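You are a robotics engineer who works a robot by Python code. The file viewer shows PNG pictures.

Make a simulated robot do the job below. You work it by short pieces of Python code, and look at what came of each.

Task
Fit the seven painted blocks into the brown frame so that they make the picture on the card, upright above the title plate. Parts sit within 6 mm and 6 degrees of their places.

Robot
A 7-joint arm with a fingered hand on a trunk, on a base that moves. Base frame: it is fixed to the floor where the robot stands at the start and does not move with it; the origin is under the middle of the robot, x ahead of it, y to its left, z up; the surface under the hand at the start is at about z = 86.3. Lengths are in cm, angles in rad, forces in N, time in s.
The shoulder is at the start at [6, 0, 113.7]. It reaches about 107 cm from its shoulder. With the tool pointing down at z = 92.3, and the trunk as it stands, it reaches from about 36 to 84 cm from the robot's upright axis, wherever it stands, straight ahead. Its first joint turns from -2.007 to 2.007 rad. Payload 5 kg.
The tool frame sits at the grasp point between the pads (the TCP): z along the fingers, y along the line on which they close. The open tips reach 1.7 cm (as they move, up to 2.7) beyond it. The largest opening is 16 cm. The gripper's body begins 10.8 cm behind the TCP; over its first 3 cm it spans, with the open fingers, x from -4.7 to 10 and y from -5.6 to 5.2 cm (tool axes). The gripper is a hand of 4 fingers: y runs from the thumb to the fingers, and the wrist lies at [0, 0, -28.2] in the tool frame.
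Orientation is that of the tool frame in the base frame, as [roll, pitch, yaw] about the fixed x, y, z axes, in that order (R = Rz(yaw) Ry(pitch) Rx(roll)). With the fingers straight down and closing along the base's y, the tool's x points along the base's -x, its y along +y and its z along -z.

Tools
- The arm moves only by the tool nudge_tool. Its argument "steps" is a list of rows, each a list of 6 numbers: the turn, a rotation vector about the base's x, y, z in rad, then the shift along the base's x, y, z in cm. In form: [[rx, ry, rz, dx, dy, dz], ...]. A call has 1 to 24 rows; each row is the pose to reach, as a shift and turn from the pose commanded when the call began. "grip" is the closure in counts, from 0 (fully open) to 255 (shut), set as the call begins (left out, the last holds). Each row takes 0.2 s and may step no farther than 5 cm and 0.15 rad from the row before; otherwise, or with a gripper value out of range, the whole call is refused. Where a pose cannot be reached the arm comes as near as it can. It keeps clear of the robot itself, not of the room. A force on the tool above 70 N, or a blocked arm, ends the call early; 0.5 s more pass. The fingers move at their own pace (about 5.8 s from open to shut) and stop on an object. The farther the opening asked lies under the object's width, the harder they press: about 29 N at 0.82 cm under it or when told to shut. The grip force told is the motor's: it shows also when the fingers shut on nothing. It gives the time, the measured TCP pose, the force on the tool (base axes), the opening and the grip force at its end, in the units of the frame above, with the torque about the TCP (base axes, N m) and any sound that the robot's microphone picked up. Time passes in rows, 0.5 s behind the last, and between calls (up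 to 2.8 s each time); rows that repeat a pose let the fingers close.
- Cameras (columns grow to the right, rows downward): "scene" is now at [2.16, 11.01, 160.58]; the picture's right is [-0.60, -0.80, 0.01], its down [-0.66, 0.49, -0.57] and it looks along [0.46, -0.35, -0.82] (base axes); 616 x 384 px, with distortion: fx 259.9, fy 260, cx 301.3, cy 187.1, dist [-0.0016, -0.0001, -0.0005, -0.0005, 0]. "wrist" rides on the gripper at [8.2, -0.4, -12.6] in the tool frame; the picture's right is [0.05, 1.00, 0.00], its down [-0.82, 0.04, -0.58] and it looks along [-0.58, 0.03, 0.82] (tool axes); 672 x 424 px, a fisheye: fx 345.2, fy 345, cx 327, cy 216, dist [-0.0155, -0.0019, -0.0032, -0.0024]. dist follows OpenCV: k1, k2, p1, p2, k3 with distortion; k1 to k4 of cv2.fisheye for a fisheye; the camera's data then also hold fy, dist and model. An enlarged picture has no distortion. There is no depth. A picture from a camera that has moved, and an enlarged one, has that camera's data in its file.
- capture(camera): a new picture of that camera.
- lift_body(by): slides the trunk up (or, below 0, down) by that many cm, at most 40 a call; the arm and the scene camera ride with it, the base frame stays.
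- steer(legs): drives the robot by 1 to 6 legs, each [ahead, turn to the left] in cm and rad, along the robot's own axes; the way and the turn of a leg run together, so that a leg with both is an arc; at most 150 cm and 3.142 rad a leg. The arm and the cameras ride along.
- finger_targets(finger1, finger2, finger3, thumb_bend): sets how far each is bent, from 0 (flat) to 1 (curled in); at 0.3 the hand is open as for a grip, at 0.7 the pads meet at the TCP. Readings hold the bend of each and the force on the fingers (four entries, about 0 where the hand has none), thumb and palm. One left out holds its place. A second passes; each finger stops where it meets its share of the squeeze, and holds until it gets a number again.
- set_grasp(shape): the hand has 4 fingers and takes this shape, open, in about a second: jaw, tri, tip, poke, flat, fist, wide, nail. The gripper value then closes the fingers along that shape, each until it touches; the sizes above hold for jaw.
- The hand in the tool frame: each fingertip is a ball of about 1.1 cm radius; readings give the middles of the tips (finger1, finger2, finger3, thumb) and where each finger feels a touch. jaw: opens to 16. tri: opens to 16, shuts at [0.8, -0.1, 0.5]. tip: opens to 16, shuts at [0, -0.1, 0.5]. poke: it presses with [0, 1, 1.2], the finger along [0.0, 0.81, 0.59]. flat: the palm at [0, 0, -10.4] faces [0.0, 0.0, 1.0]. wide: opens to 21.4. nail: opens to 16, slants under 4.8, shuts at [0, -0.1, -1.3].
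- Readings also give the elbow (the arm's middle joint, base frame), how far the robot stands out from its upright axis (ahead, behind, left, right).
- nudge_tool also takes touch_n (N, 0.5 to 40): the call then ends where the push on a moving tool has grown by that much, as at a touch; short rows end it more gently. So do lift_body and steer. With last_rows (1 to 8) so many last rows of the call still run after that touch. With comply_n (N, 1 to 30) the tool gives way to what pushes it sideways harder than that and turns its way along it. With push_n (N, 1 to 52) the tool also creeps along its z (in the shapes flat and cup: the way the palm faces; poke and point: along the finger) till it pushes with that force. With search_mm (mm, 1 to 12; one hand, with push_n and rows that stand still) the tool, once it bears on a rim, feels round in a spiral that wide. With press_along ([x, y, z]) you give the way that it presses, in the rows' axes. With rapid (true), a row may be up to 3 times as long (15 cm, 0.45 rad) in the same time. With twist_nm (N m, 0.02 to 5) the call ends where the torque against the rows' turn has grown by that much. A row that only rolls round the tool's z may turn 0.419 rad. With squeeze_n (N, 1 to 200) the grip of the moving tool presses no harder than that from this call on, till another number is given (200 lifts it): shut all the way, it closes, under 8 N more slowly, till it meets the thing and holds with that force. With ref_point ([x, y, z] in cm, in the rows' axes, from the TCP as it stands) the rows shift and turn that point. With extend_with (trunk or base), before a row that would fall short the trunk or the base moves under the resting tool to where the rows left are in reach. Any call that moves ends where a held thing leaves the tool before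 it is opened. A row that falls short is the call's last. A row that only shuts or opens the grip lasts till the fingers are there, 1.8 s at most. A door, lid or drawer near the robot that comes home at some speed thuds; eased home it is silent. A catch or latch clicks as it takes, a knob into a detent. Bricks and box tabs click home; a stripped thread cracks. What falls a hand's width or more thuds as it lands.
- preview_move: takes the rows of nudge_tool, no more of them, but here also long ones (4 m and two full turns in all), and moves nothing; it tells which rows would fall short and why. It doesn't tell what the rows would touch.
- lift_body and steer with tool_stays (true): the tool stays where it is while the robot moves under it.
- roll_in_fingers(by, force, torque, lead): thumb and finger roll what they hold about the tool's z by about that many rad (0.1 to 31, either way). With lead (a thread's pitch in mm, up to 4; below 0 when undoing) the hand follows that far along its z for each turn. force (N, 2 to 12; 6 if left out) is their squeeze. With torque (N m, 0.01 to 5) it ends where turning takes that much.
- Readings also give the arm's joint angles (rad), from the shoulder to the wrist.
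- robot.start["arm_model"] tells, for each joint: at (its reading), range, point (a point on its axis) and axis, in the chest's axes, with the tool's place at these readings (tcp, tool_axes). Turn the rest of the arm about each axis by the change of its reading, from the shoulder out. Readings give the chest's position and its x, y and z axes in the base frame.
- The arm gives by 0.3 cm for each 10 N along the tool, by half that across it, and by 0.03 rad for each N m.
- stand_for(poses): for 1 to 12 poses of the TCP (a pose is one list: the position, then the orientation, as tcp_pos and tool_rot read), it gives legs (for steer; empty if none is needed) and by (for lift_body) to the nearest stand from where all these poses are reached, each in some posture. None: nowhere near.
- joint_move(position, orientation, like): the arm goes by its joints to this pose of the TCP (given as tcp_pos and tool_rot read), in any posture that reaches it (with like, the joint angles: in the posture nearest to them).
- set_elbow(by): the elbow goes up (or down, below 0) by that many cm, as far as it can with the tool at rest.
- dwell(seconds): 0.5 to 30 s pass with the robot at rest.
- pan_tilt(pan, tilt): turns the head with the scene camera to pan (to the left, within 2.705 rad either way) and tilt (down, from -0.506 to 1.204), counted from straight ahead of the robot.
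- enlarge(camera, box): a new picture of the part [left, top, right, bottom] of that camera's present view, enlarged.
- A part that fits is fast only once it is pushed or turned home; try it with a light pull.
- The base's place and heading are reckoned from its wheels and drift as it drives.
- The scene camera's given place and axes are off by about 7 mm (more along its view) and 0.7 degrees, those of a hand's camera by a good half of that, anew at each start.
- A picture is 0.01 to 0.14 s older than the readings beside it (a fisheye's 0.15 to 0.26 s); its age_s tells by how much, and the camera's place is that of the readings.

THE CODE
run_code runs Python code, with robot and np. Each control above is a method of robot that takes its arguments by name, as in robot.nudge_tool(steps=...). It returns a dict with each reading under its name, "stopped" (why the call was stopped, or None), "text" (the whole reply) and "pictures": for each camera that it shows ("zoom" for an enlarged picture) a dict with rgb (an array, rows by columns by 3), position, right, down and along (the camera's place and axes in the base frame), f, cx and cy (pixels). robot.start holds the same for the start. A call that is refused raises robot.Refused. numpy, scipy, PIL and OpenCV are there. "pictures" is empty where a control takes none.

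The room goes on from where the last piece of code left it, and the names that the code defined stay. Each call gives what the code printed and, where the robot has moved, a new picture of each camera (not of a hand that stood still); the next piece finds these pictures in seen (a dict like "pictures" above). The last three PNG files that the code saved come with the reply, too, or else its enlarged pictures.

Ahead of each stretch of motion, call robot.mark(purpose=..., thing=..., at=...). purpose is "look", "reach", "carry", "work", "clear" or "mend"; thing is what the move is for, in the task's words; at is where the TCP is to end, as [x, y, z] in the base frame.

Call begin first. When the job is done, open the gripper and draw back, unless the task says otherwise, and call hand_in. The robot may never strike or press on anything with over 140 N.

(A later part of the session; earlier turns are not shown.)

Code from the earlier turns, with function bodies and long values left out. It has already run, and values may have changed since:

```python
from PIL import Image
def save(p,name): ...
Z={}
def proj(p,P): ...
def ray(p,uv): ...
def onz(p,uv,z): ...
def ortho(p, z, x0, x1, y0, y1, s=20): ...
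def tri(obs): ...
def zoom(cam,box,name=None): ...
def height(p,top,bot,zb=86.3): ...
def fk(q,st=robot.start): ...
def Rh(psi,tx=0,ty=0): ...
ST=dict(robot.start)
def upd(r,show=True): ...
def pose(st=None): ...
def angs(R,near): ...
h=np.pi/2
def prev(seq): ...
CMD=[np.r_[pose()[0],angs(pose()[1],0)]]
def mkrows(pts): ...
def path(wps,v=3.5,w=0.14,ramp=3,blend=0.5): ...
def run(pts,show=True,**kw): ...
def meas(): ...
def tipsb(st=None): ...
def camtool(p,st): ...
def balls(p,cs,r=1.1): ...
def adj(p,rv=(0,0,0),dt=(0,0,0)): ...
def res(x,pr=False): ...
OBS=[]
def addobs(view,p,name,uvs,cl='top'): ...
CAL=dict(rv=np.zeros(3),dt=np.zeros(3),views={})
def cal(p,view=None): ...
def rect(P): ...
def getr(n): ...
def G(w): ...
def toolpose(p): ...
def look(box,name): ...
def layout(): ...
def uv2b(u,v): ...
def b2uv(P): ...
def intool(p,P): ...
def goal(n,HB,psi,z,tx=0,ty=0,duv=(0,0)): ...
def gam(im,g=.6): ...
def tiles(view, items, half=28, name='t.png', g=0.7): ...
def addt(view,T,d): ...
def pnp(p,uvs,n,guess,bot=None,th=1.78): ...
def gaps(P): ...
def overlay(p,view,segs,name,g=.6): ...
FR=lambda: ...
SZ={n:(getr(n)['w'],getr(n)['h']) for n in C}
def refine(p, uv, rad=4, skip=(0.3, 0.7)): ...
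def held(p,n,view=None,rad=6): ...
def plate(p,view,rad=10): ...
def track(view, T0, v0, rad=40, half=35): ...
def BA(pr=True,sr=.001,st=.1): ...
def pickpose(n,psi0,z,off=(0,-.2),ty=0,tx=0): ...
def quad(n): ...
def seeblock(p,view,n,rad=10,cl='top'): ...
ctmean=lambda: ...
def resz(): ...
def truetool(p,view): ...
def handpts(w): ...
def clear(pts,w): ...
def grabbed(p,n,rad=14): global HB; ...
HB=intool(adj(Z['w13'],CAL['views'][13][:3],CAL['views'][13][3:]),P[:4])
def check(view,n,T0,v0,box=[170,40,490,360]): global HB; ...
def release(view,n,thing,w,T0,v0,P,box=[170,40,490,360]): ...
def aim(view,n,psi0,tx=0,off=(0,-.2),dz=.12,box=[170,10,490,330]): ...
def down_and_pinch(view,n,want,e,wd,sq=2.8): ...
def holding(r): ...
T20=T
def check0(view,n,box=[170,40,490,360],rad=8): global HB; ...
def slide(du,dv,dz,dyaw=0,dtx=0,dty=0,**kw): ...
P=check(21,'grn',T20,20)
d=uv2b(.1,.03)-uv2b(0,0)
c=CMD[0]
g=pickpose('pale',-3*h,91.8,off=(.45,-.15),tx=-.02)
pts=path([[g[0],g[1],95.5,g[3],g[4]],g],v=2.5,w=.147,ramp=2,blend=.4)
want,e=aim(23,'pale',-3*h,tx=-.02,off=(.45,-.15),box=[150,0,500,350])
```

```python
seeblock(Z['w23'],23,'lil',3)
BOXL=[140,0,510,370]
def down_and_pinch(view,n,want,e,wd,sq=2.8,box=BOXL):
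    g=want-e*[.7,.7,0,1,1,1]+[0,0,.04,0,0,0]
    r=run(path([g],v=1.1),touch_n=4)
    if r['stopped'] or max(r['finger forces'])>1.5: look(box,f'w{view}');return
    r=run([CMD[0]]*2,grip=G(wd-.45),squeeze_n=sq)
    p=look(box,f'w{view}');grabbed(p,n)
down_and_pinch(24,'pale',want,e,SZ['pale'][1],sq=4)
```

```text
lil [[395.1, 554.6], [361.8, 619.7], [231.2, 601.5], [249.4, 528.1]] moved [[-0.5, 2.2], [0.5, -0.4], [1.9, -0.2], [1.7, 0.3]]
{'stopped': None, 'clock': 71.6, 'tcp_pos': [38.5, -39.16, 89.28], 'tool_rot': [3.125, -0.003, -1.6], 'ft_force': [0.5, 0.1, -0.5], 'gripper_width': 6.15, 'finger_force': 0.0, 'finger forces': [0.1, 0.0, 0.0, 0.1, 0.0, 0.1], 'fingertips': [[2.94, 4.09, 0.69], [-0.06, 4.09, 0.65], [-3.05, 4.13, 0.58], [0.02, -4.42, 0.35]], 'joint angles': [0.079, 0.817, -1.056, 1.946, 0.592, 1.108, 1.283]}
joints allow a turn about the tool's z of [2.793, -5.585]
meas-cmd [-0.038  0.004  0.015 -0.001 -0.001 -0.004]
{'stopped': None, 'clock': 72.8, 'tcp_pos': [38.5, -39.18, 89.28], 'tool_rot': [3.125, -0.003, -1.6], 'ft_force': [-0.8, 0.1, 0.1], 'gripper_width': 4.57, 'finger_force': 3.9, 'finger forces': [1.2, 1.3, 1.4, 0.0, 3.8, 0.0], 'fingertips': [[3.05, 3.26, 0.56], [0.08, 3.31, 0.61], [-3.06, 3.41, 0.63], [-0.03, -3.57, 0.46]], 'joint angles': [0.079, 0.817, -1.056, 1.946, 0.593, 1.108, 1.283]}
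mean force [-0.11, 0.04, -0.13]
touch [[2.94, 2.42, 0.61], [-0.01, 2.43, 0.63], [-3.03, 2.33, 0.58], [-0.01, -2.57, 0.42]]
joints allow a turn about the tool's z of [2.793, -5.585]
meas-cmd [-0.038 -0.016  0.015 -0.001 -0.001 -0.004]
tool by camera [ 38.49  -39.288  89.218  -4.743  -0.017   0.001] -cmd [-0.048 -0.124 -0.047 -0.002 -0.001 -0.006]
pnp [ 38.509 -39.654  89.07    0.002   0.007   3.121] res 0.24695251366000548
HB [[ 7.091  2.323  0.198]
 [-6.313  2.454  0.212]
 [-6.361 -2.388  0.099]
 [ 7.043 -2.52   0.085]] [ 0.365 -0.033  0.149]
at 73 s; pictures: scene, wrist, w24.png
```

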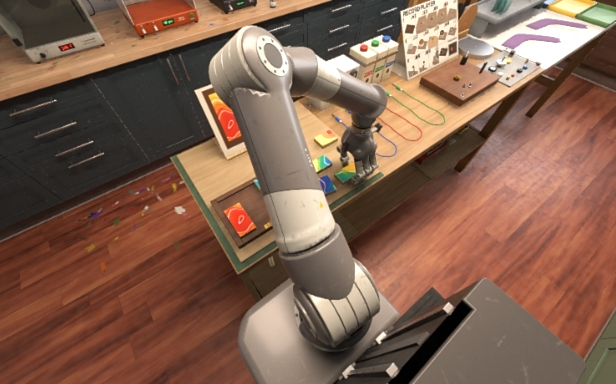

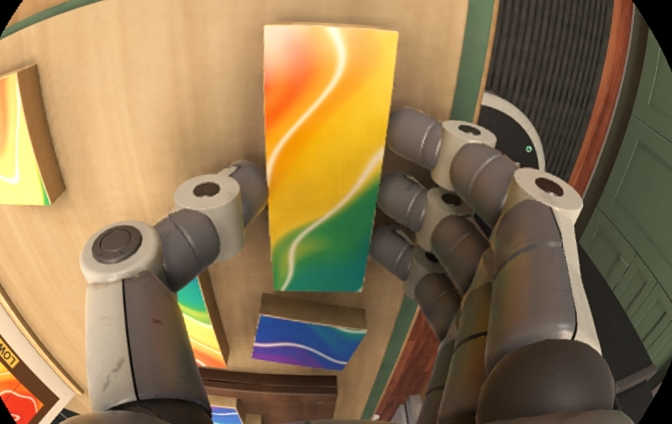

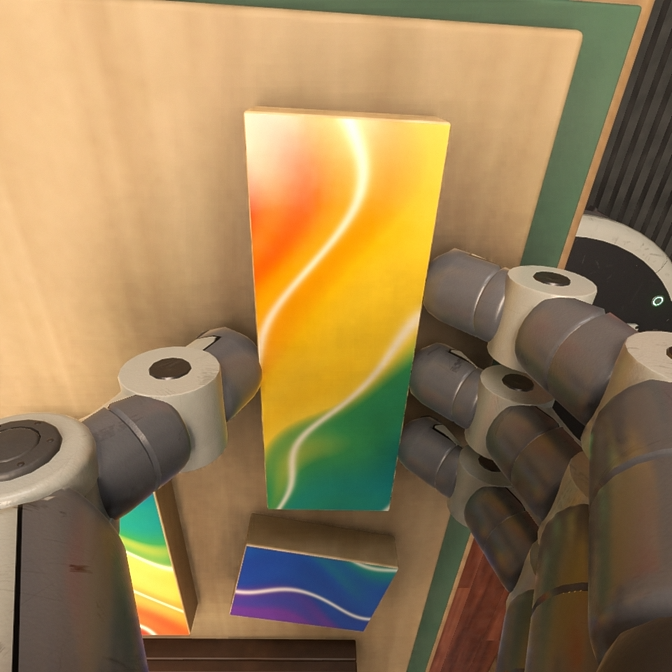

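```python
g=goal('pale',HB,-h,91.65,tx=-.04,duv=(-.15,.5));c=CMD[0];print(g)
robot.mark(purpose='carry',thing='long yellow and green painted block',at=[g[0]-.4,g[1]-.2,90.9])
pts=path([[c[0],c[1],95,*c[3:]],[c[0]+2.2,c[1]+6,95.5,c[3]+.5,c[4]]],v=2.3);print(len(pts))
r=run(pts)
if holding(r):
    pts=path([[g[0],g[1],95.5,g[3],g[4]],g],v=1.9,w=.145,ramp=2,blend=.3);print(len(pts),clear(pts,5).min())
    r=run(pts)
    PT=CAL['pts'];T=tiles(25,{k:PT[k] for k in ['F0','F2','Ired0','Ired1','Ired2','Ired3','Igrn2','Igrn3','Ipur1','Ipur2','Fp1','Fp2','Fp3','Fp0']})
```

```text
[53.163 -1.679 91.65  -1.607 -0.04   0.   ]
9
{'stopped': None, 'clock': 75.0, 'tcp_pos': [40.65, -33.21, 95.39], 'tool_rot': [3.122, 0.004, -1.095], 'ft_force': [-0.4, -0.7, -0.6], 'gripper_width': 4.6, 'finger_force': 3.6, 'finger forces': [1.3, 1.1, 1.4, 0.1, 4.0, 0.1], 'fingertips': [[3.05, 3.26, 0.56], [0.08, 3.31, 0.61], [-3.06, 3.41, 0.63], [-0.03, -3.57, 0.46]], 'joint angles': [-0.101, 0.59, -1.079, 2.016, 0.351, 1.087, 1.054]}
touch [[3.06, 2.39, 0.65], [-0.01, 2.38, 0.5], [-3.03, 2.39, 0.61], [0.02, -2.46, 0.35]]
joints allow a turn about the tool's z of [3.316, -4.712]
meas-cmd [-0.088 -0.046 -0.11   0.004 -0.004 -0.004]
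22 7.5
{'stopped': None, 'clock': 79.7, 'tcp_pos': [53.0, -1.69, 91.64], 'tool_rot': [3.106, 0.001, 1.533], 'ft_force': [-0.1, 0.1, -0.7], 'gripper_width': 4.6, 'finger_force': 3.6, 'finger forces': [1.4, 1.1, 1.3, 0.0, 4.0, 0.0], 'fingertips': [[3.05, 3.26, 0.56], [0.08, 3.31, 0.61], [-3.06, 3.41, 0.63], [-0.03, -3.57, 0.46]], 'joint angles': [-0.318, 0.384, -0.401, 2.119, 0.061, 0.735, -0.407]}
touch [[2.99, 2.43, 0.54], [0.01, 2.44, 0.6], [-2.97, 2.32, 0.58], [0.07, -2.49, 0.42]]
joints allow a turn about the tool's z of [5.061, -3.491]
meas-cmd [-0.163 -0.011 -0.01  -0.001  0.004 -0.001]
['F0', 'F2', 'Ired0', 'Ired1', 'Ired2', 'Ired3', 'Igrn2', 'Igrn3', 'Ipur1', 'Ipur2', 'Fp1', 'Fp2', 'Fp3', 'Fp0']
at 80 s; pictures: scene, wrist, t.png
```

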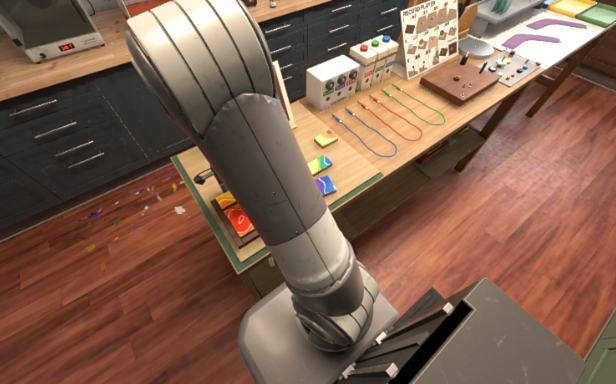

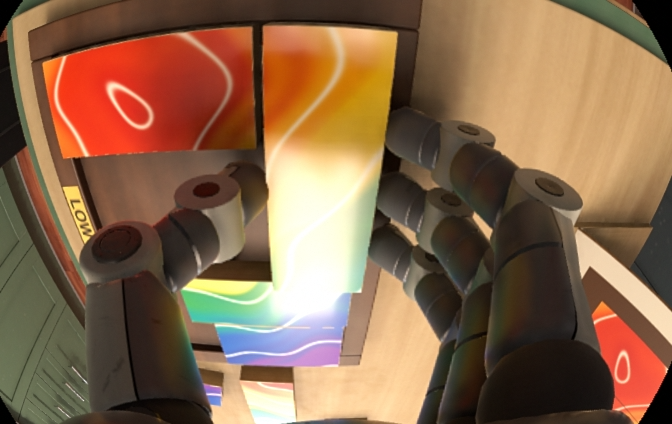

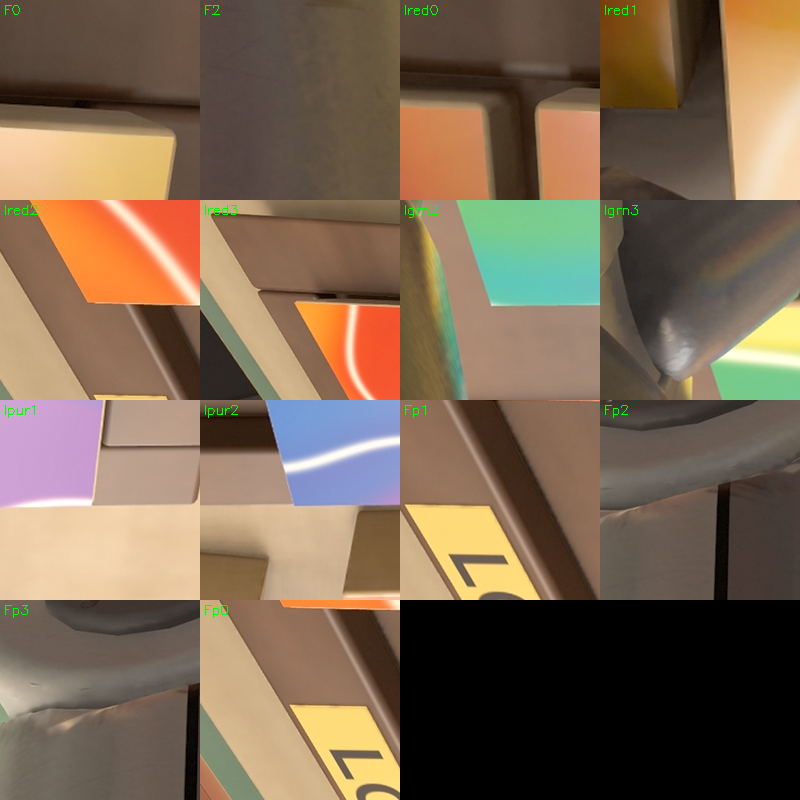

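```python
addt(25,T,{'Ired0':(488,104),'Ired1':(681,109),'Ired2':(88,302),'Ired3':(295,301),'Igrn2':(491,306),'Ipur1':(95,506),'Ipur2':(293,505),'Fp1':(489,506),'Fp0':(290,705)});T25=T
P=check0(25,'pale',BOXL,5)
for n in ('red','grn'): print(n);gaps(quad('I'+n))
a=zoom('wrist',[220,0,430,210]);overlay(a,25,[FR()],'a.png')
```

```text
tool by camera [53.018 -1.742 91.514 -1.61  -0.035 -0.   ] -cmd [-0.145 -0.062 -0.136 -0.003  0.005 -0.   ]
rv [-3.243  7.19  -4.074] dt [0.04  0.232 0.096] z [89.104 89.297 90.334] rms 0.94 [] last view [-0.     0.     0.     0.09  -0.073  0.054]
corners [[449.4, 123.7], [387.6, 512.1], [266.2, 508.8], [241.2, 112.2]] moved [[-1.0, 1.7], [-1.0, 1.5], [-1.0, -0.3], [-1.6, 1.7]]
pnp [53.06  -1.38  91.31   0.004 -0.031 -0.029] res 0.15989079151266594
L 0.05 R 23.61 B 16.42 T -0.30  z-rim 0.33
L 13.45 R 10.20 B 16.38 T -0.26  z-rim 0.28
L 13.44 R 10.21 B 11.54 T 4.58  z-rim 0.14
L 0.03 R 23.62 B 11.58 T 4.55  z-rim 0.18
true tool [53.116 -1.715 91.433 -1.61  -0.036 -0.001] tip bottoms over rim [0.592 0.545 0.531 0.249]
red
L 0.11 R 23.55 B 11.02 T 5.10  z-rim 1.04
L 5.45 R 18.21 B 11.05 T 5.08  z-rim 1.04
L 5.51 R 18.14 B 0.22 T 15.90  z-rim 1.04
L 0.18 R 23.47 B 0.19 T 15.93  z-rim 1.04
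grn
L 13.76 R 9.89 B 16.02 T 0.10  z-rim 1.04
L 18.05 R 5.60 B 16.02 T 0.10  z-rim 1.04
L 18.08 R 5.58 B 5.43 T 10.70  z-rim 1.04
L 13.77 R 9.89 B 5.39 T 10.73  z-rim 1.04
at 80 s; pictures: w25.png, a.png
```

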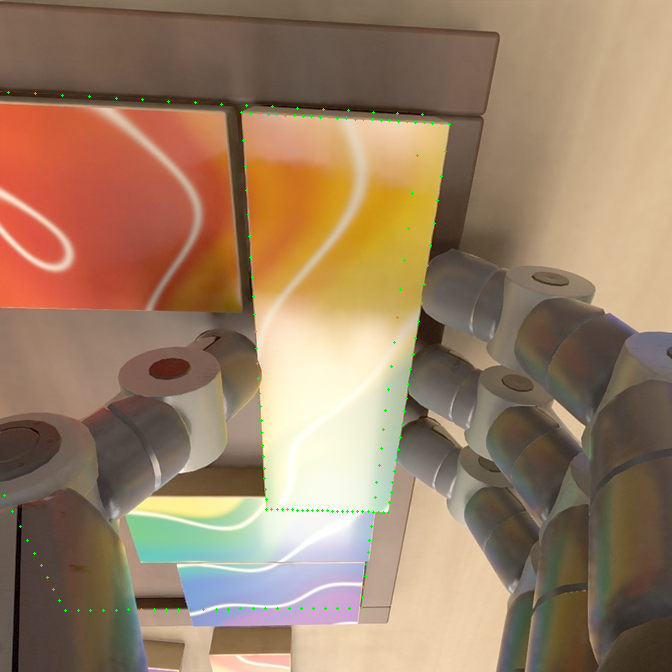

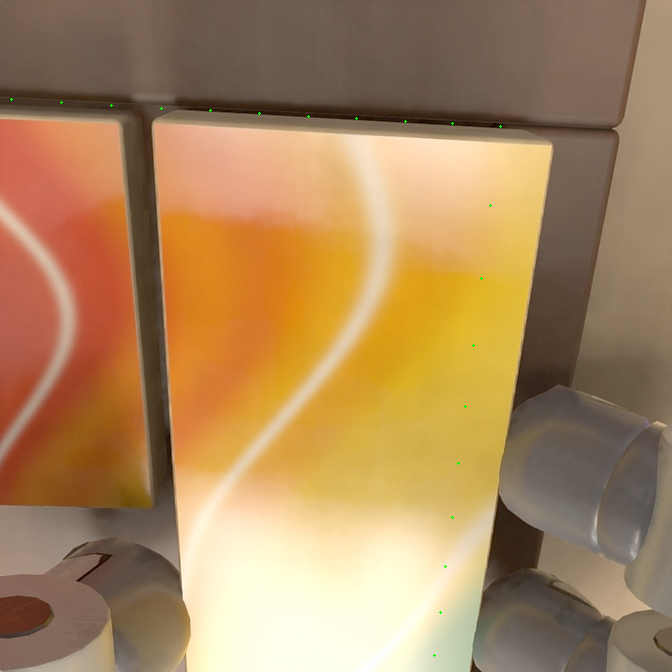

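```python
r=slide(.16,-.52,0,.002)
def check(view,n,T0,v0,box=BOXL):
    track(view,T0,v0);return check0(view,n,box,5)
T25b={k:v for k,v in T25.items() if 'red' not in k}
P=check(26,'pale',T25,25)
```

```text
{'stopped': None, 'clock': 80.7, 'tcp_pos': [52.6, -1.92, 91.58], 'tool_rot': [3.103, 0.001, 1.532], 'ft_force': [0.6, -0.5, -1.1], 'gripper_width': 4.6, 'finger_force': 4.5, 'finger forces': [1.4, 1.3, 1.2, 0.0, 3.9, 0.0], 'fingertips': [[3.05, 3.26, 0.56], [0.08, 3.31, 0.61], [-3.06, 3.41, 0.63], [-0.03, -3.57, 0.46]], 'joint angles': [-0.316, 0.372, -0.403, 2.138, 0.061, 0.724, -0.405]}
touch [[2.99, 2.39, 0.67], [-0.03, 2.38, 0.61], [-3.0, 2.38, 0.6], [-0.03, -2.49, 0.49]]
joints allow a turn about the tool's z of [5.061, -3.491]
meas-cmd [-0.039 -0.095 -0.07  -0.004  0.001 -0.001]
Ired0 [-18  11] 0.74; Ired1 [40 -4] 0.5; Ired2 [-8  7] 1.0; Ired3 [-5  3] 0.99; Igrn2 [-7  9] 1.0; Ipur1 [-4  9] 0.99; Ipur2 [-5  9] 1.0; Fp1 [-8  8] 1.0; Fp0 [-7  7] 0.99; 
tool by camera [52.591 -1.886 91.561 -1.61  -0.037  0.   ] -cmd [-0.048 -0.061 -0.089 -0.005  0.003  0.   ]
rv [-3.268  7.344 -4.035] dt [0.039 0.226 0.099] z [89.106 89.299 90.332] rms 0.95 [] last view [ 0.     0.     0.001  0.062 -0.106  0.052]
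corners [[449.4, 123.8], [387.6, 512.0], [266.5, 508.7], [240.8, 111.9]] moved [[0.0, -0.2], [0.0, -0.2], [0.2, -0.2], [-0.3, -0.3]]
pnp [52.605 -1.487 91.339  0.006 -0.033 -0.03 ] res 0.10638236729749906
L 0.16 R 23.49 B 15.98 T 0.15  z-rim 0.38
L 13.56 R 10.09 B 15.94 T 0.19  z-rim 0.30
L 13.55 R 10.10 B 11.09 T 5.03  z-rim 0.14
L 0.14 R 23.51 B 11.13 T 4.99  z-rim 0.22
true tool [52.659 -1.828 91.459 -1.611 -0.037  0.   ] tip bottoms over rim [0.623 0.574 0.557 0.268]
at 81 s; pictures: scene, wrist, w26.png
```

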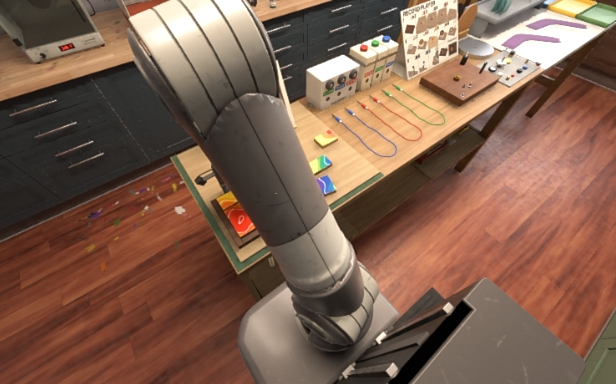

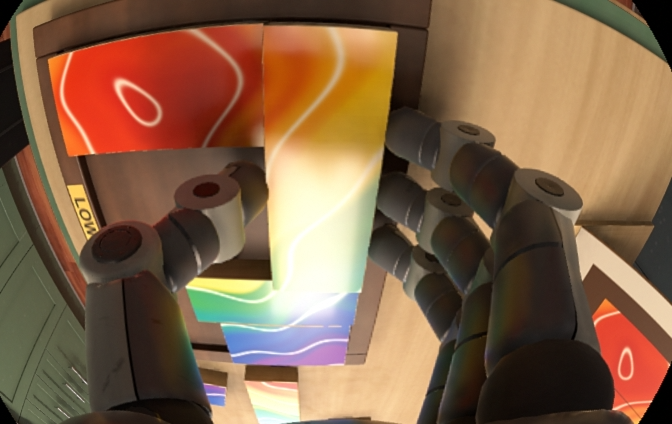

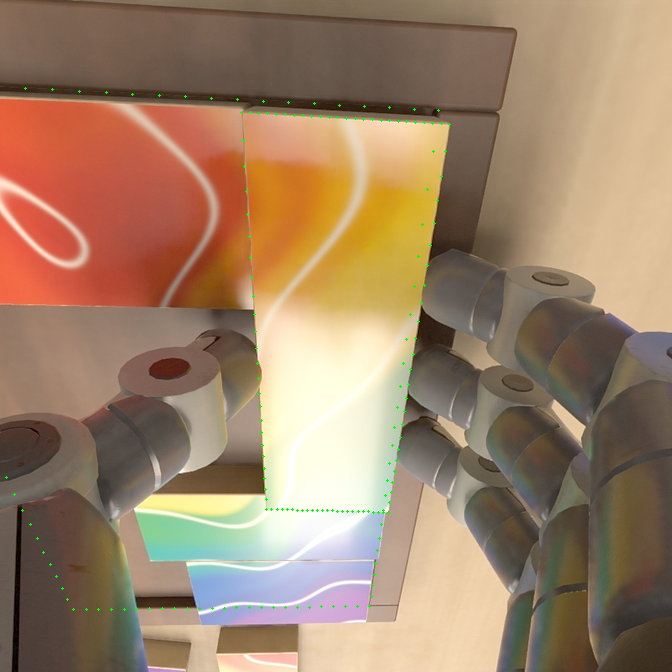

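```python
r=slide(.03,-.03,-.55,.002,touch_n=3)
P=check(27,'pale',T25,25)
```

```text
{'stopped': None, 'clock': 81.7, 'tcp_pos': [52.43, -1.83, 91.14], 'tool_rot': [3.105, -0.002, 1.538], 'ft_force': [1.7, -0.4, -0.3], 'gripper_width': 4.61, 'finger_force': 4.2, 'finger forces': [1.5, 1.3, 1.4, 0.0, 3.9, 0.0], 'fingertips': [[3.05, 3.26, 0.56], [0.08, 3.31, 0.61], [-3.06, 3.41, 0.63], [-0.03, -3.57, 0.46]], 'joint angles': [-0.309, 0.38, -0.396, 2.14, 0.07, 0.714, -0.417]}
touch [[2.98, 2.48, 0.6], [-0.07, 2.39, 0.62], [-2.89, 2.43, 0.59], [0.03, -2.48, 0.34]]
joints allow a turn about the tool's z of [5.061, -3.491]
meas-cmd [-0.178  0.024  0.04  -0.     0.003  0.002]
Ired0 [-25  -7] 0.8; Ired1 [ 40 -40] 0.51; Ired2 [-13  -2] 0.99; Ired3 [-6 -2] 0.97; Igrn2 [-1  1] 1.0; Ipur1 [1 0] 0.99; Ipur2 [0 1] 0.99; Fp1 [-4 -1] 1.0; Fp0 [-4 -1] 0.99; 
tool by camera [52.522 -1.824 91.036 -1.602 -0.036  0.001] -cmd [-0.086  0.03  -0.064  0.002  0.004  0.001]
rv [-3.447  7.557 -3.993] dt [0.035 0.224 0.099] z [89.109 89.301 90.334] rms 1.03 [(27, 'Ired2', 6.3)] last view [-0.001 -0.     0.001 -0.001  0.009  0.091]
corners [[450.2, 124.0], [387.6, 511.9], [265.7, 508.9], [244.2, 112.1]] moved [[0.7, 0.3], [0.0, -0.0], [-0.7, 0.2], [3.3, 0.2]]
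pnp [52.49  -1.567 90.781 -0.005 -0.025 -0.026] res 0.5170749086376532
L 0.26 R 23.40 B 15.83 T 0.29  z-rim -0.27
L 13.66 R 9.99 B 15.83 T 0.29  z-rim -0.21
L 13.66 R 9.99 B 10.99 T 5.13  z-rim -0.32
L 0.26 R 23.40 B 10.99 T 5.14  z-rim -0.39
true tool [52.522 -1.895 90.974 -1.603 -0.036 -0.   ] tip bottoms over rim [ 0.132  0.084  0.068 -0.217]
at 82 s; pictures: scene, wrist, w27.png
```

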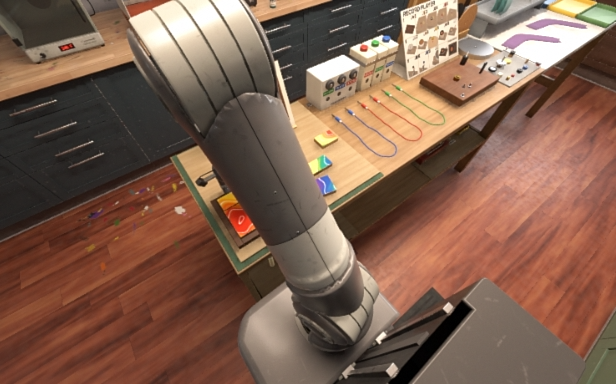

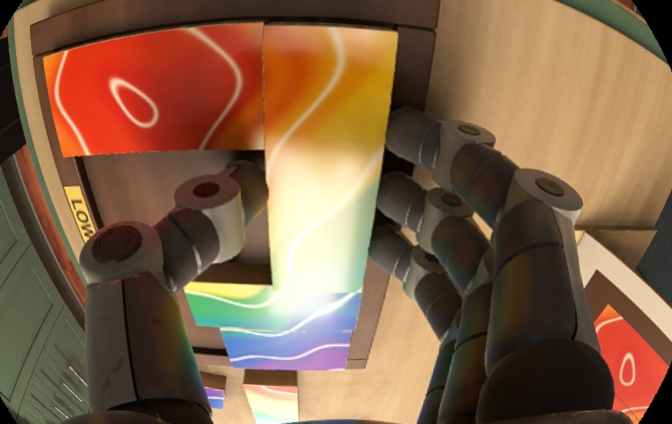

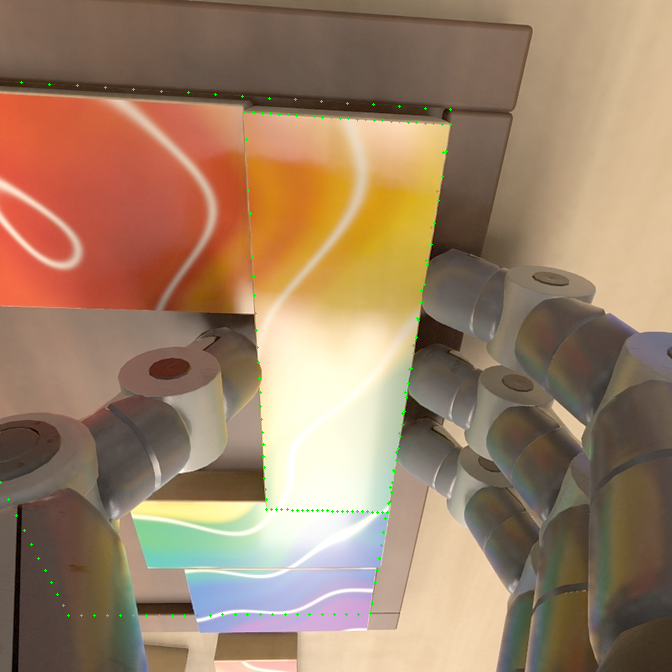

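```python
def retire(n,fromview):
    global OBS
    k=len(OBS);new=[]
    for o in OBS:
        if o[3][:-1]==n:
            if o[0]>=fromview: continue
            nm=f'{n}_old{k}_{o[3][-1]}';CAL['pts'][nm]=CAL['pts'][o[3]];o=(o[0],o[1],o[2],nm,o[4])
        new.append(o)
    OBS[:]=new
RED=quad('Ired');retire('Ired',27)
r=slide(-.04,.13,-.03)
P[:,:2]+=uv2b(-.04,.13)-uv2b(0,0)
release(28,'pale','long yellow and green painted block',5.8,T25,25,P,BOXL)
p=zoom('wrist',[20,0,290,200],'w28r');uv=refine(p,proj(cal(p,28),RED),4);addobs(28,p,'Ired',uv,'in');BA();gaps(quad('Ired'));overlay(p,28,[FR(),quad('Ired')],'w28r.png')
```

```text
{'stopped': None, 'clock': 82.4, 'tcp_pos': [52.61, -1.76, 91.01], 'tool_rot': [3.108, 0.001, 1.54], 'ft_force': [0.2, -0.7, 0.0], 'gripper_width': 4.61, 'finger_force': 4.0, 'finger forces': [1.5, 1.3, 1.3, 0.0, 4.0, 0.0], 'fingertips': [[3.05, 3.26, 0.56], [0.08, 3.31, 0.61], [-3.06, 3.41, 0.63], [-0.03, -3.57, 0.46]], 'joint angles': [-0.309, 0.386, -0.394, 2.135, 0.072, 0.714, -0.417]}
touch [[3.05, 2.43, 0.58], [0.04, 2.44, 0.62], [-3.02, 2.41, 0.67], [-0.04, -2.52, 0.44]]
joints allow a turn about the tool's z of [5.061, -3.491]
meas-cmd [-0.129  0.058 -0.06   0.002  0.006 -0.001]
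{'stopped': None, 'clock': 83.5, 'tcp_pos': [52.6, -1.76, 91.05], 'tool_rot': [3.104, 0.0, 1.539], 'ft_force': [-0.2, 0.4, -0.5], 'gripper_width': 5.69, 'finger_force': 0.1, 'finger forces': [0.0, 0.0, 0.0, 0.0, 0.0, 0.0], 'fingertips': [[3.03, 3.85, 0.64], [0.01, 3.91, 0.6], [-3.06, 3.86, 0.62], [0.02, -4.06, 0.48]], 'joint angles': [-0.309, 0.386, -0.394, 2.135, 0.072, 0.714, -0.417]}
mean force [0.03, 0.21, -0.35]
joints allow a turn about the tool's z of [5.061, -3.491]
meas-cmd [-0.139  0.058 -0.02   0.001  0.002  0.   ]
tool by camera [52.665 -1.785 90.962 -1.601 -0.035 -0.   ] -cmd [-0.074  0.033 -0.108  0.002  0.005 -0.   ]
Igrn2 [-3  1] 1.0; Ipur1 [0 0] 0.98; Ipur2 [-1  2] 0.99; Fp1 [-4  0] 1.0; Fp0 [-4  0] 1.0; 
pnp [52.655 -1.529 90.282  0.008  0.002 -0.019] res 0.06465412405934501
L 0.19 R 23.47 B 15.90 T 0.22  z-rim 1.03
L 13.59 R 10.06 B 16.00 T 0.12  z-rim 0.92
L 13.63 R 10.03 B 11.16 T 4.97  z-rim 0.93
L 0.22 R 23.43 B 11.06 T 5.06  z-rim 1.04
rv [-3.477  7.618 -3.992] dt [0.034 0.224 0.101] z [89.11  89.303 90.333] rms 0.93 [] last view [-0.     0.     0.001  0.011  0.002  0.056]
rv [-3.477  7.618 -3.992] dt [0.034 0.224 0.101] z [89.11  89.303 90.333] rms 0.92 [] last view [-0.     0.     0.001  0.011  0.002  0.056]
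L 0.10 R 23.56 B 10.89 T 5.23  z-rim 1.03
L 5.44 R 18.21 B 10.89 T 5.23  z-rim 1.03
L 5.48 R 18.17 B 0.07 T 16.05  z-rim 1.03
L 0.13 R 23.52 B 0.06 T 16.06  z-rim 1.03
at 84 s; pictures: scene, wrist, w28.png, w28r.png
```

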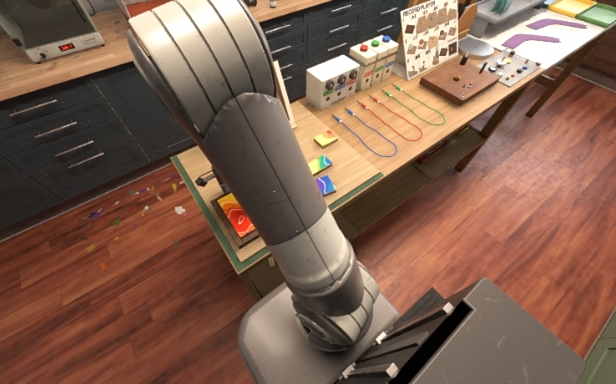

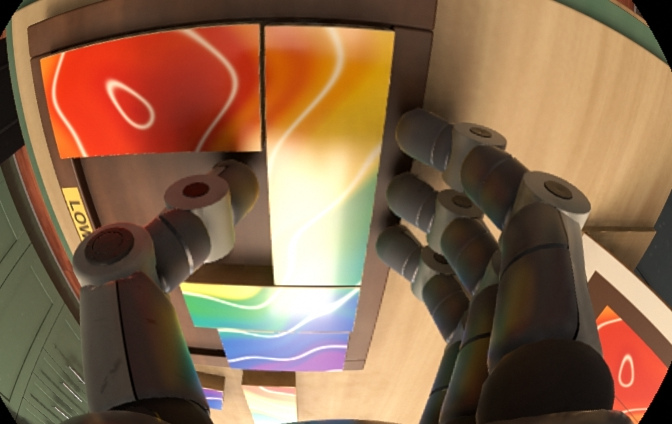

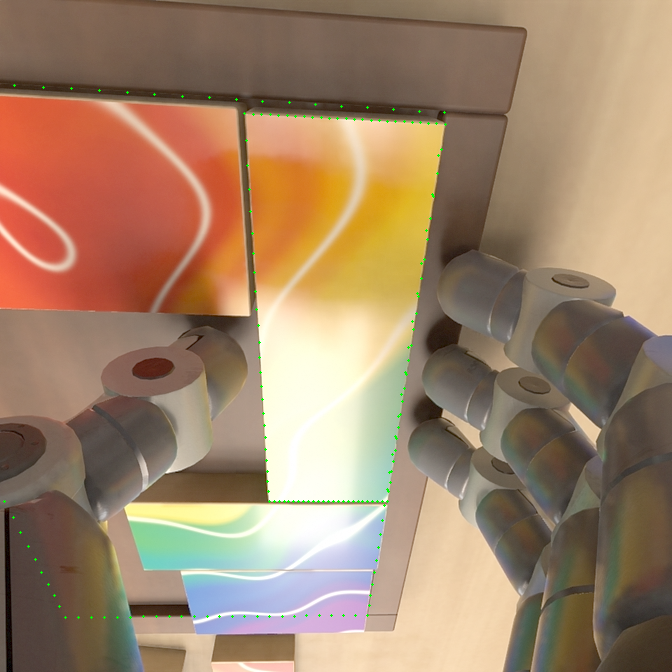

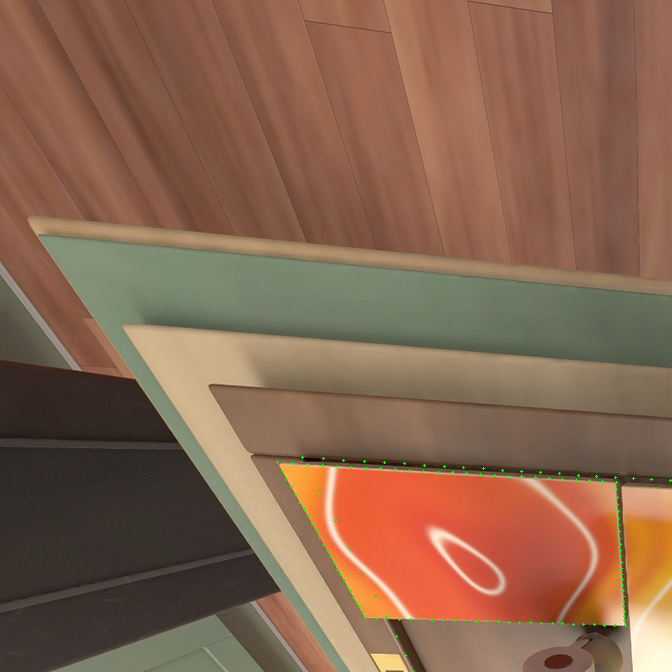

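```python
w=robot.capture(camera='wrist')['pictures']['wrist'];t=toolpose(w);Rt=Rh(*t[3:])
a=zoom('wrist',[390,70,530,210]);b=zoom('wrist',[140,130,280,270]);Image.fromarray(gam(np.hstack([a['rgb'],b['rgb']]))).save('a.png')
def onx(p,uv,x):
    q=cal(p);d=ray(q,uv)@Rt;o=(q['position']-t[:3])@Rt;return o+d*((x-o[0])/d[:,:1])
print(onx(w,[(481,131),(456,130),(505,136)],4.15),onx(w,[(460,201)],1.15),onx(w,[(197,190),(166,192),(228,187)],1.35),ST['fingertips'])
g=pickpose('lil',0,89.25,off=(0,0.1),tx=-.02);print(g,getr('lil'))
for q in ([3,4.15,.6],[3,6.15,-.9],[-3,4.15,.6]): P_=Rh(*g[3:])@q+g[:3];print(P_,b2uv(P_)[0,0]-getr('F')['w']/2)
print(onz(cal(Z['w3_red'],3),[(303,200),(381,197)],89.3),quad('rain'))
```

```text
[[ 4.15   5.49  -1.604]
 [ 4.15   4.369 -1.872]
 [ 4.15   6.474 -1.753]] [[ 1.15   5.378 -1.695]] [[ 1.35  -4.781 -2.136]
 [ 1.35  -6.003 -2.342]
 [ 1.35  -3.629 -1.852]] [[3.03, 3.85, 0.64], [0.01, 3.91, 0.6], [-3.06, 3.86, 0.62], [0.02, -4.06, 0.48]]
[ 39.38  -27.39   89.25   -0.236  -0.02    0.   ] {'c': array([ 39.406, -27.283,  89.11 ]), 'yaw': 2.9052, 'w': 5.442, 'h': 6.842}
[ 37.438 -22.642  88.733] 4.764460978630282
[ 37.899 -20.727  90.273] 2.8380442284170897
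[ 43.271 -24.047  88.733] 6.014003603633505
[[ 56.492 -20.243  89.3  ]
 [ 56.529 -18.455  89.3  ]] [[ 50.617 -23.727  89.11 ]
 [ 50.309 -36.123  89.11 ]
 [ 45.3   -35.943  89.11 ]
 [ 45.561 -23.641  89.11 ]]
at 84 s; pictures: a.png
```

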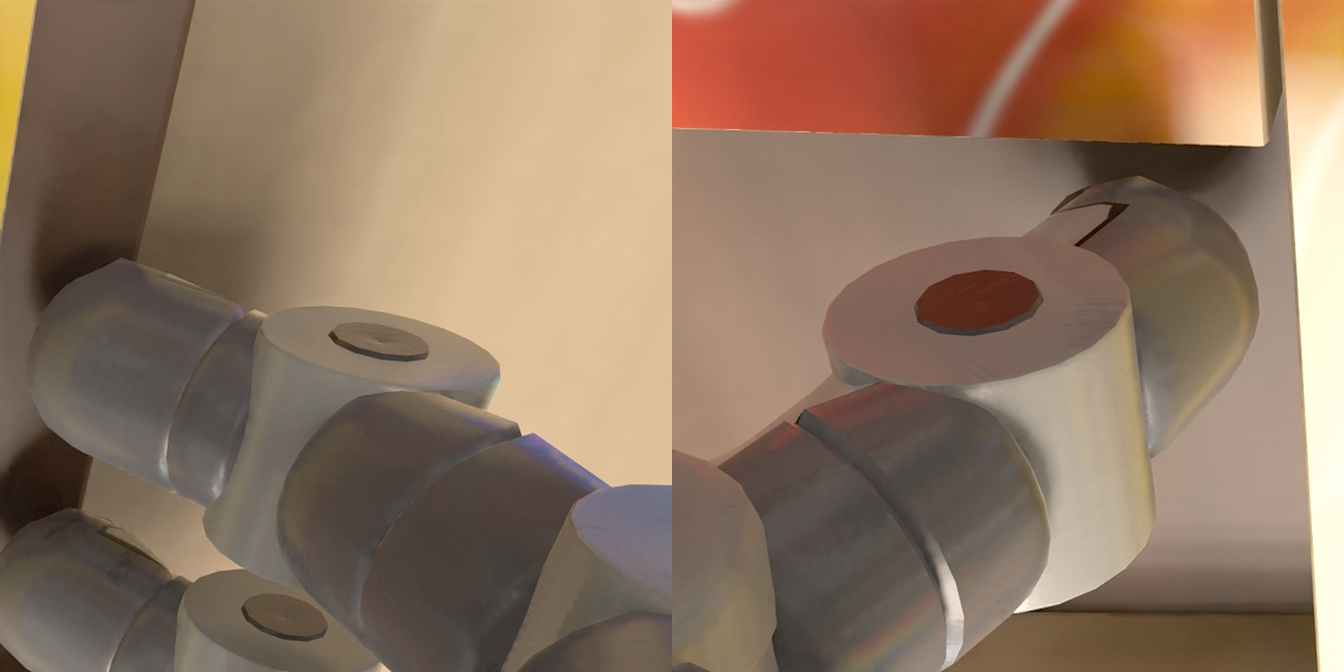

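```python
g=pickpose('lil',0,91.8,off=(.1,-.15),tx=-.02);c=CMD[0]
robot.mark(purpose='reach',thing='small blue painted block',at=[g[0],g[1],89.25])
pts=path([[c[0],c[1],95.5,c[3],c[4]],[g[0],g[1],95,g[3],g[4]],g],v=3.2);print(len(pts),clear(pts,6.6).min())
r=run(pts,grip=G(6.7))
want,e=aim(29,'lil',0,tx=-.02,off=(.1,-.15),box=[150,0,500,350])
```

```text
15 8.0
{'stopped': None, 'clock': 87.0, 'tcp_pos': [39.39, -27.2, 91.71], 'tool_rot': [3.121, 0.007, 2.902], 'ft_force': [0.0, -0.8, -0.1], 'gripper_width': 6.6, 'finger_force': 0.2, 'finger forces': [0.0, 0.1, 0.1, 0.1, 0.1, 0.0], 'fingertips': [[3.0, 4.43, 0.6], [-0.06, 4.34, 0.58], [-3.0, 4.3, 0.68], [0.07, -4.58, 0.37]], 'joint angles': [0.476, 0.319, -0.271, 2.196, -0.003, 0.747, -2.414]}
joints allow a turn about the tool's z of [6.283, -1.396]
meas-cmd [-0.146 -0.03  -0.09  -0.003 -0.001 -0.007]
tool by camera [ 39.378 -27.264  91.703  -0.236  -0.021  -0.005] -cmd [-0.158 -0.093 -0.097  0.    -0.001 -0.005]
lil [[249.6, 256.2], [430.6, 265.3], [400.7, 443.4], [257.9, 438.8]] moved [[1.5, 4.6], [0.5, 4.5], [-0.3, 1.5], [1.1, 2.0]]
rv [-3.501  7.879 -4.309] dt [0.028 0.221 0.102] z [89.11  89.302 90.332] rms 0.92 [] last view [ 0.    -0.    -0.    -0.02  -0.072 -0.087]
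{'c': array([ 39.421, -27.284,  89.11 ]), 'yaw': 2.9054, 'w': 5.44, 'h': 6.837} err [-0.27  -0.093 -0.07   0.    -0.001 -0.005] reading err [-0.146 -0.03  -0.09  -0.003 -0.001 -0.007]
in tool [-0.142 -0.038  2.621] want [ 39.551 -27.171  89.23   -0.236  -0.02    0.   ]
at 87 s; pictures: scene, wrist, w29.png
```

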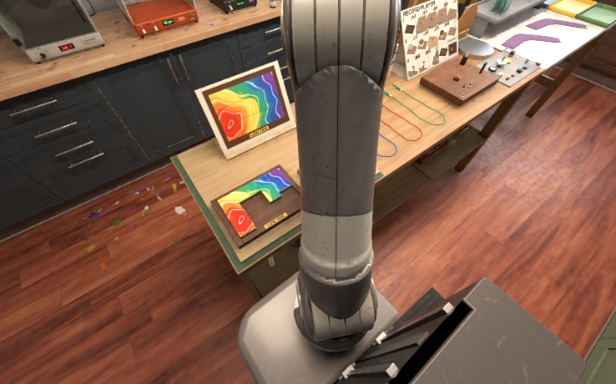

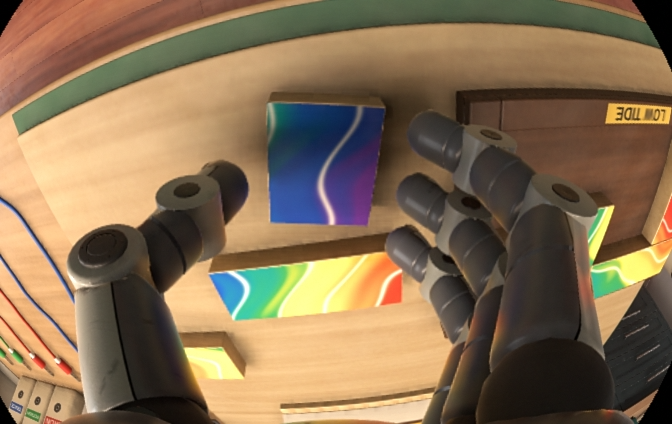

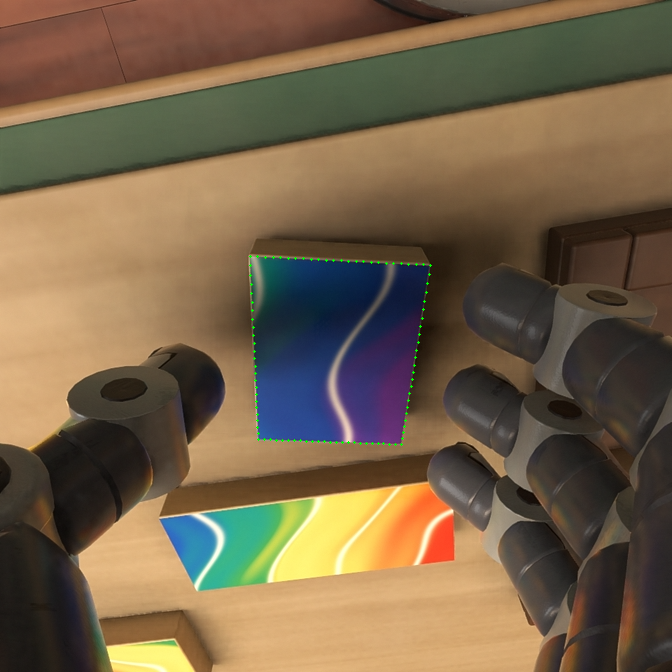

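```python
down_and_pinch(30,'lil',want,e,SZ['lil'][0],sq=4)
g=goal('lil',HB,-2*h,91.65,tx=-.04,duv=(.3,-.4));print(g,clear([g],5.5))
```

```text
{'stopped': None, 'clock': 88.7, 'tcp_pos': [39.6, -27.28, 89.21], 'tool_rot': [3.126, 0.001, 2.903], 'ft_force': [0.3, -0.4, 0.2], 'gripper_width': 6.6, 'finger_force': 0.1, 'finger forces': [0.0, 0.0, 0.0, 0.1, 0.1, 0.0], 'fingertips': [[3.0, 4.43, 0.6], [-0.06, 4.34, 0.58], [-3.0, 4.3, 0.68], [0.07, -4.58, 0.37]], 'joint angles': [0.457, 0.379, -0.281, 2.197, 0.047, 0.681, -2.412]}
joints allow a turn about the tool's z of [6.283, -1.396]
meas-cmd [-0.14  -0.174 -0.06  -0.002  0.004 -0.006]
{'stopped': None, 'clock': 90.0, 'tcp_pos': [39.58, -27.28, 89.21], 'tool_rot': [3.126, 0.001, 2.903], 'ft_force': [-0.4, 0.1, 0.1], 'gripper_width': 5.27, 'finger_force': 4.1, 'finger forces': [0.9, 1.2, 0.9, 0.0, 3.2, 0.1], 'fingertips': [[3.01, 3.67, 0.59], [0.06, 3.66, 0.56], [-3.04, 3.71, 0.59], [-0.05, -3.92, 0.4]], 'joint angles': [0.457, 0.379, -0.281, 2.199, 0.047, 0.681, -2.412]}
mean force [-0.02, -0.17, 0.03]
touch [[2.99, 2.7, 0.62], [-0.03, 2.67, 0.6], [-3.0, 2.83, 0.6], [0.01, -2.76, 0.47]]
joints allow a turn about the tool's z of [6.283, -1.396]
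meas-cmd [-0.16  -0.174 -0.06  -0.002  0.004 -0.006]
tool by camera [ 39.596 -27.208  89.218  -0.238  -0.014   0.002] -cmd [-0.144 -0.102 -0.052 -0.002  0.005 -0.003]
pnp [ 39.414 -27.191  89.233  -0.01   -0.014   2.914] res 0.45020852770832676
HB [[ 3.569 -2.783 -0.068]
 [ 3.629  2.656 -0.044]
 [-3.208  2.731  0.038]
 [-3.267 -2.709  0.013]] [ 0.181 -0.026 -0.015]
[ 41.731 -15.402  91.65   -3.179  -0.04    0.   ] [24.2]
at 90 s; pictures: scene, wrist, w30.png
```

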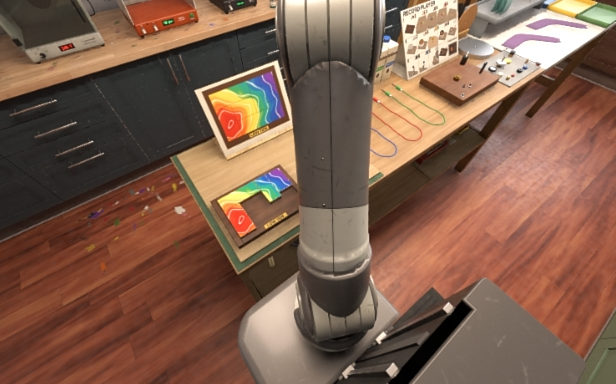

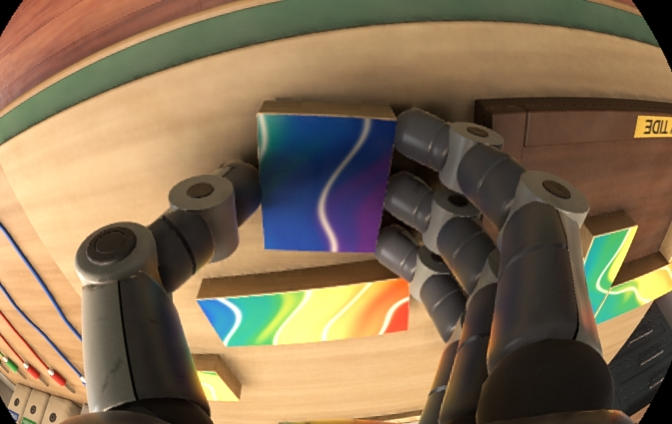

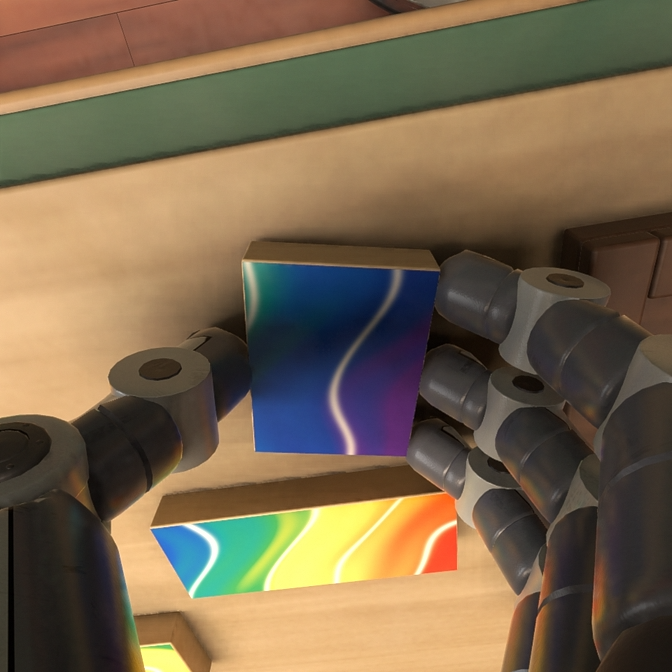

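```python
g[2]=91.58;c=CMD[0]
robot.mark(purpose='carry',thing='small blue painted block',at=[g[0]+.4,g[1]+.3,90.9])
pts=path([[c[0],c[1],94.7,*c[3:]],[g[0],g[1],94.7,g[3],g[4]],g],v=2.8,w=.148,ramp=2,blend=.4);print(len(pts),pts[:4],pts[-4:])
r=run(pts)
PT=CAL['pts'];T=tiles(31,{k:PT[k] for k in ['F2','Ired1','Ired2','Igrn2','Igrn3','Ipur2','Ipur3','Fp1','Fp2','Fp3','Fp0','rain0','rain3']})
```

```text
24 [[ 39.74  -27.106  90.216  -0.237  -0.019   0.005]
 [ 39.746 -27.072  92.514  -0.245  -0.019   0.005]
 [ 39.841 -26.513  93.815  -0.386  -0.02    0.005]
 [ 39.937 -25.944  94.266  -0.529  -0.021   0.005]] [[ 41.582 -16.275  94.548  -2.959  -0.038   0.   ]
 [ 41.679 -15.707  94.148  -3.102  -0.039   0.   ]
 [ 41.731 -15.402  92.527  -3.179  -0.04    0.   ]
 [ 41.731 -15.402  91.58   -3.179  -0.04    0.   ]]
{'stopped': None, 'clock': 95.4, 'tcp_pos': [41.62, -15.38, 91.52], 'tool_rot': [3.099, 0.008, -0.035], 'ft_force': [0.5, 0.2, -0.1], 'gripper_width': 5.26, 'finger_force': 3.7, 'finger forces': [1.0, 1.2, 1.0, 0.0, 3.2, 0.0], 'fingertips': [[3.01, 3.67, 0.59], [-0.04, 3.74, 0.73], [-3.04, 3.71, 0.59], [-0.05, -3.92, 0.4]], 'joint angles': [-0.384, 0.316, -0.843, 2.339, 0.182, 0.696, 0.696]}
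touch [[2.94, 2.74, 0.59], [0.02, 2.75, 0.57], [-3.01, 2.69, 0.59], [-0.07, -2.87, 0.41]]
joints allow a turn about the tool's z of [4.014, -4.189]
meas-cmd [-0.111  0.022 -0.06   0.002 -0.003 -0.008]
['F2', 'Ired1', 'Ired2', 'Igrn2', 'Igrn3', 'Ipur2', 'Ipur3', 'Fp1', 'Fp2', 'Fp3', 'Fp0', 'rain0', 'rain3']
at 95 s; pictures: scene, wrist, t.png
```

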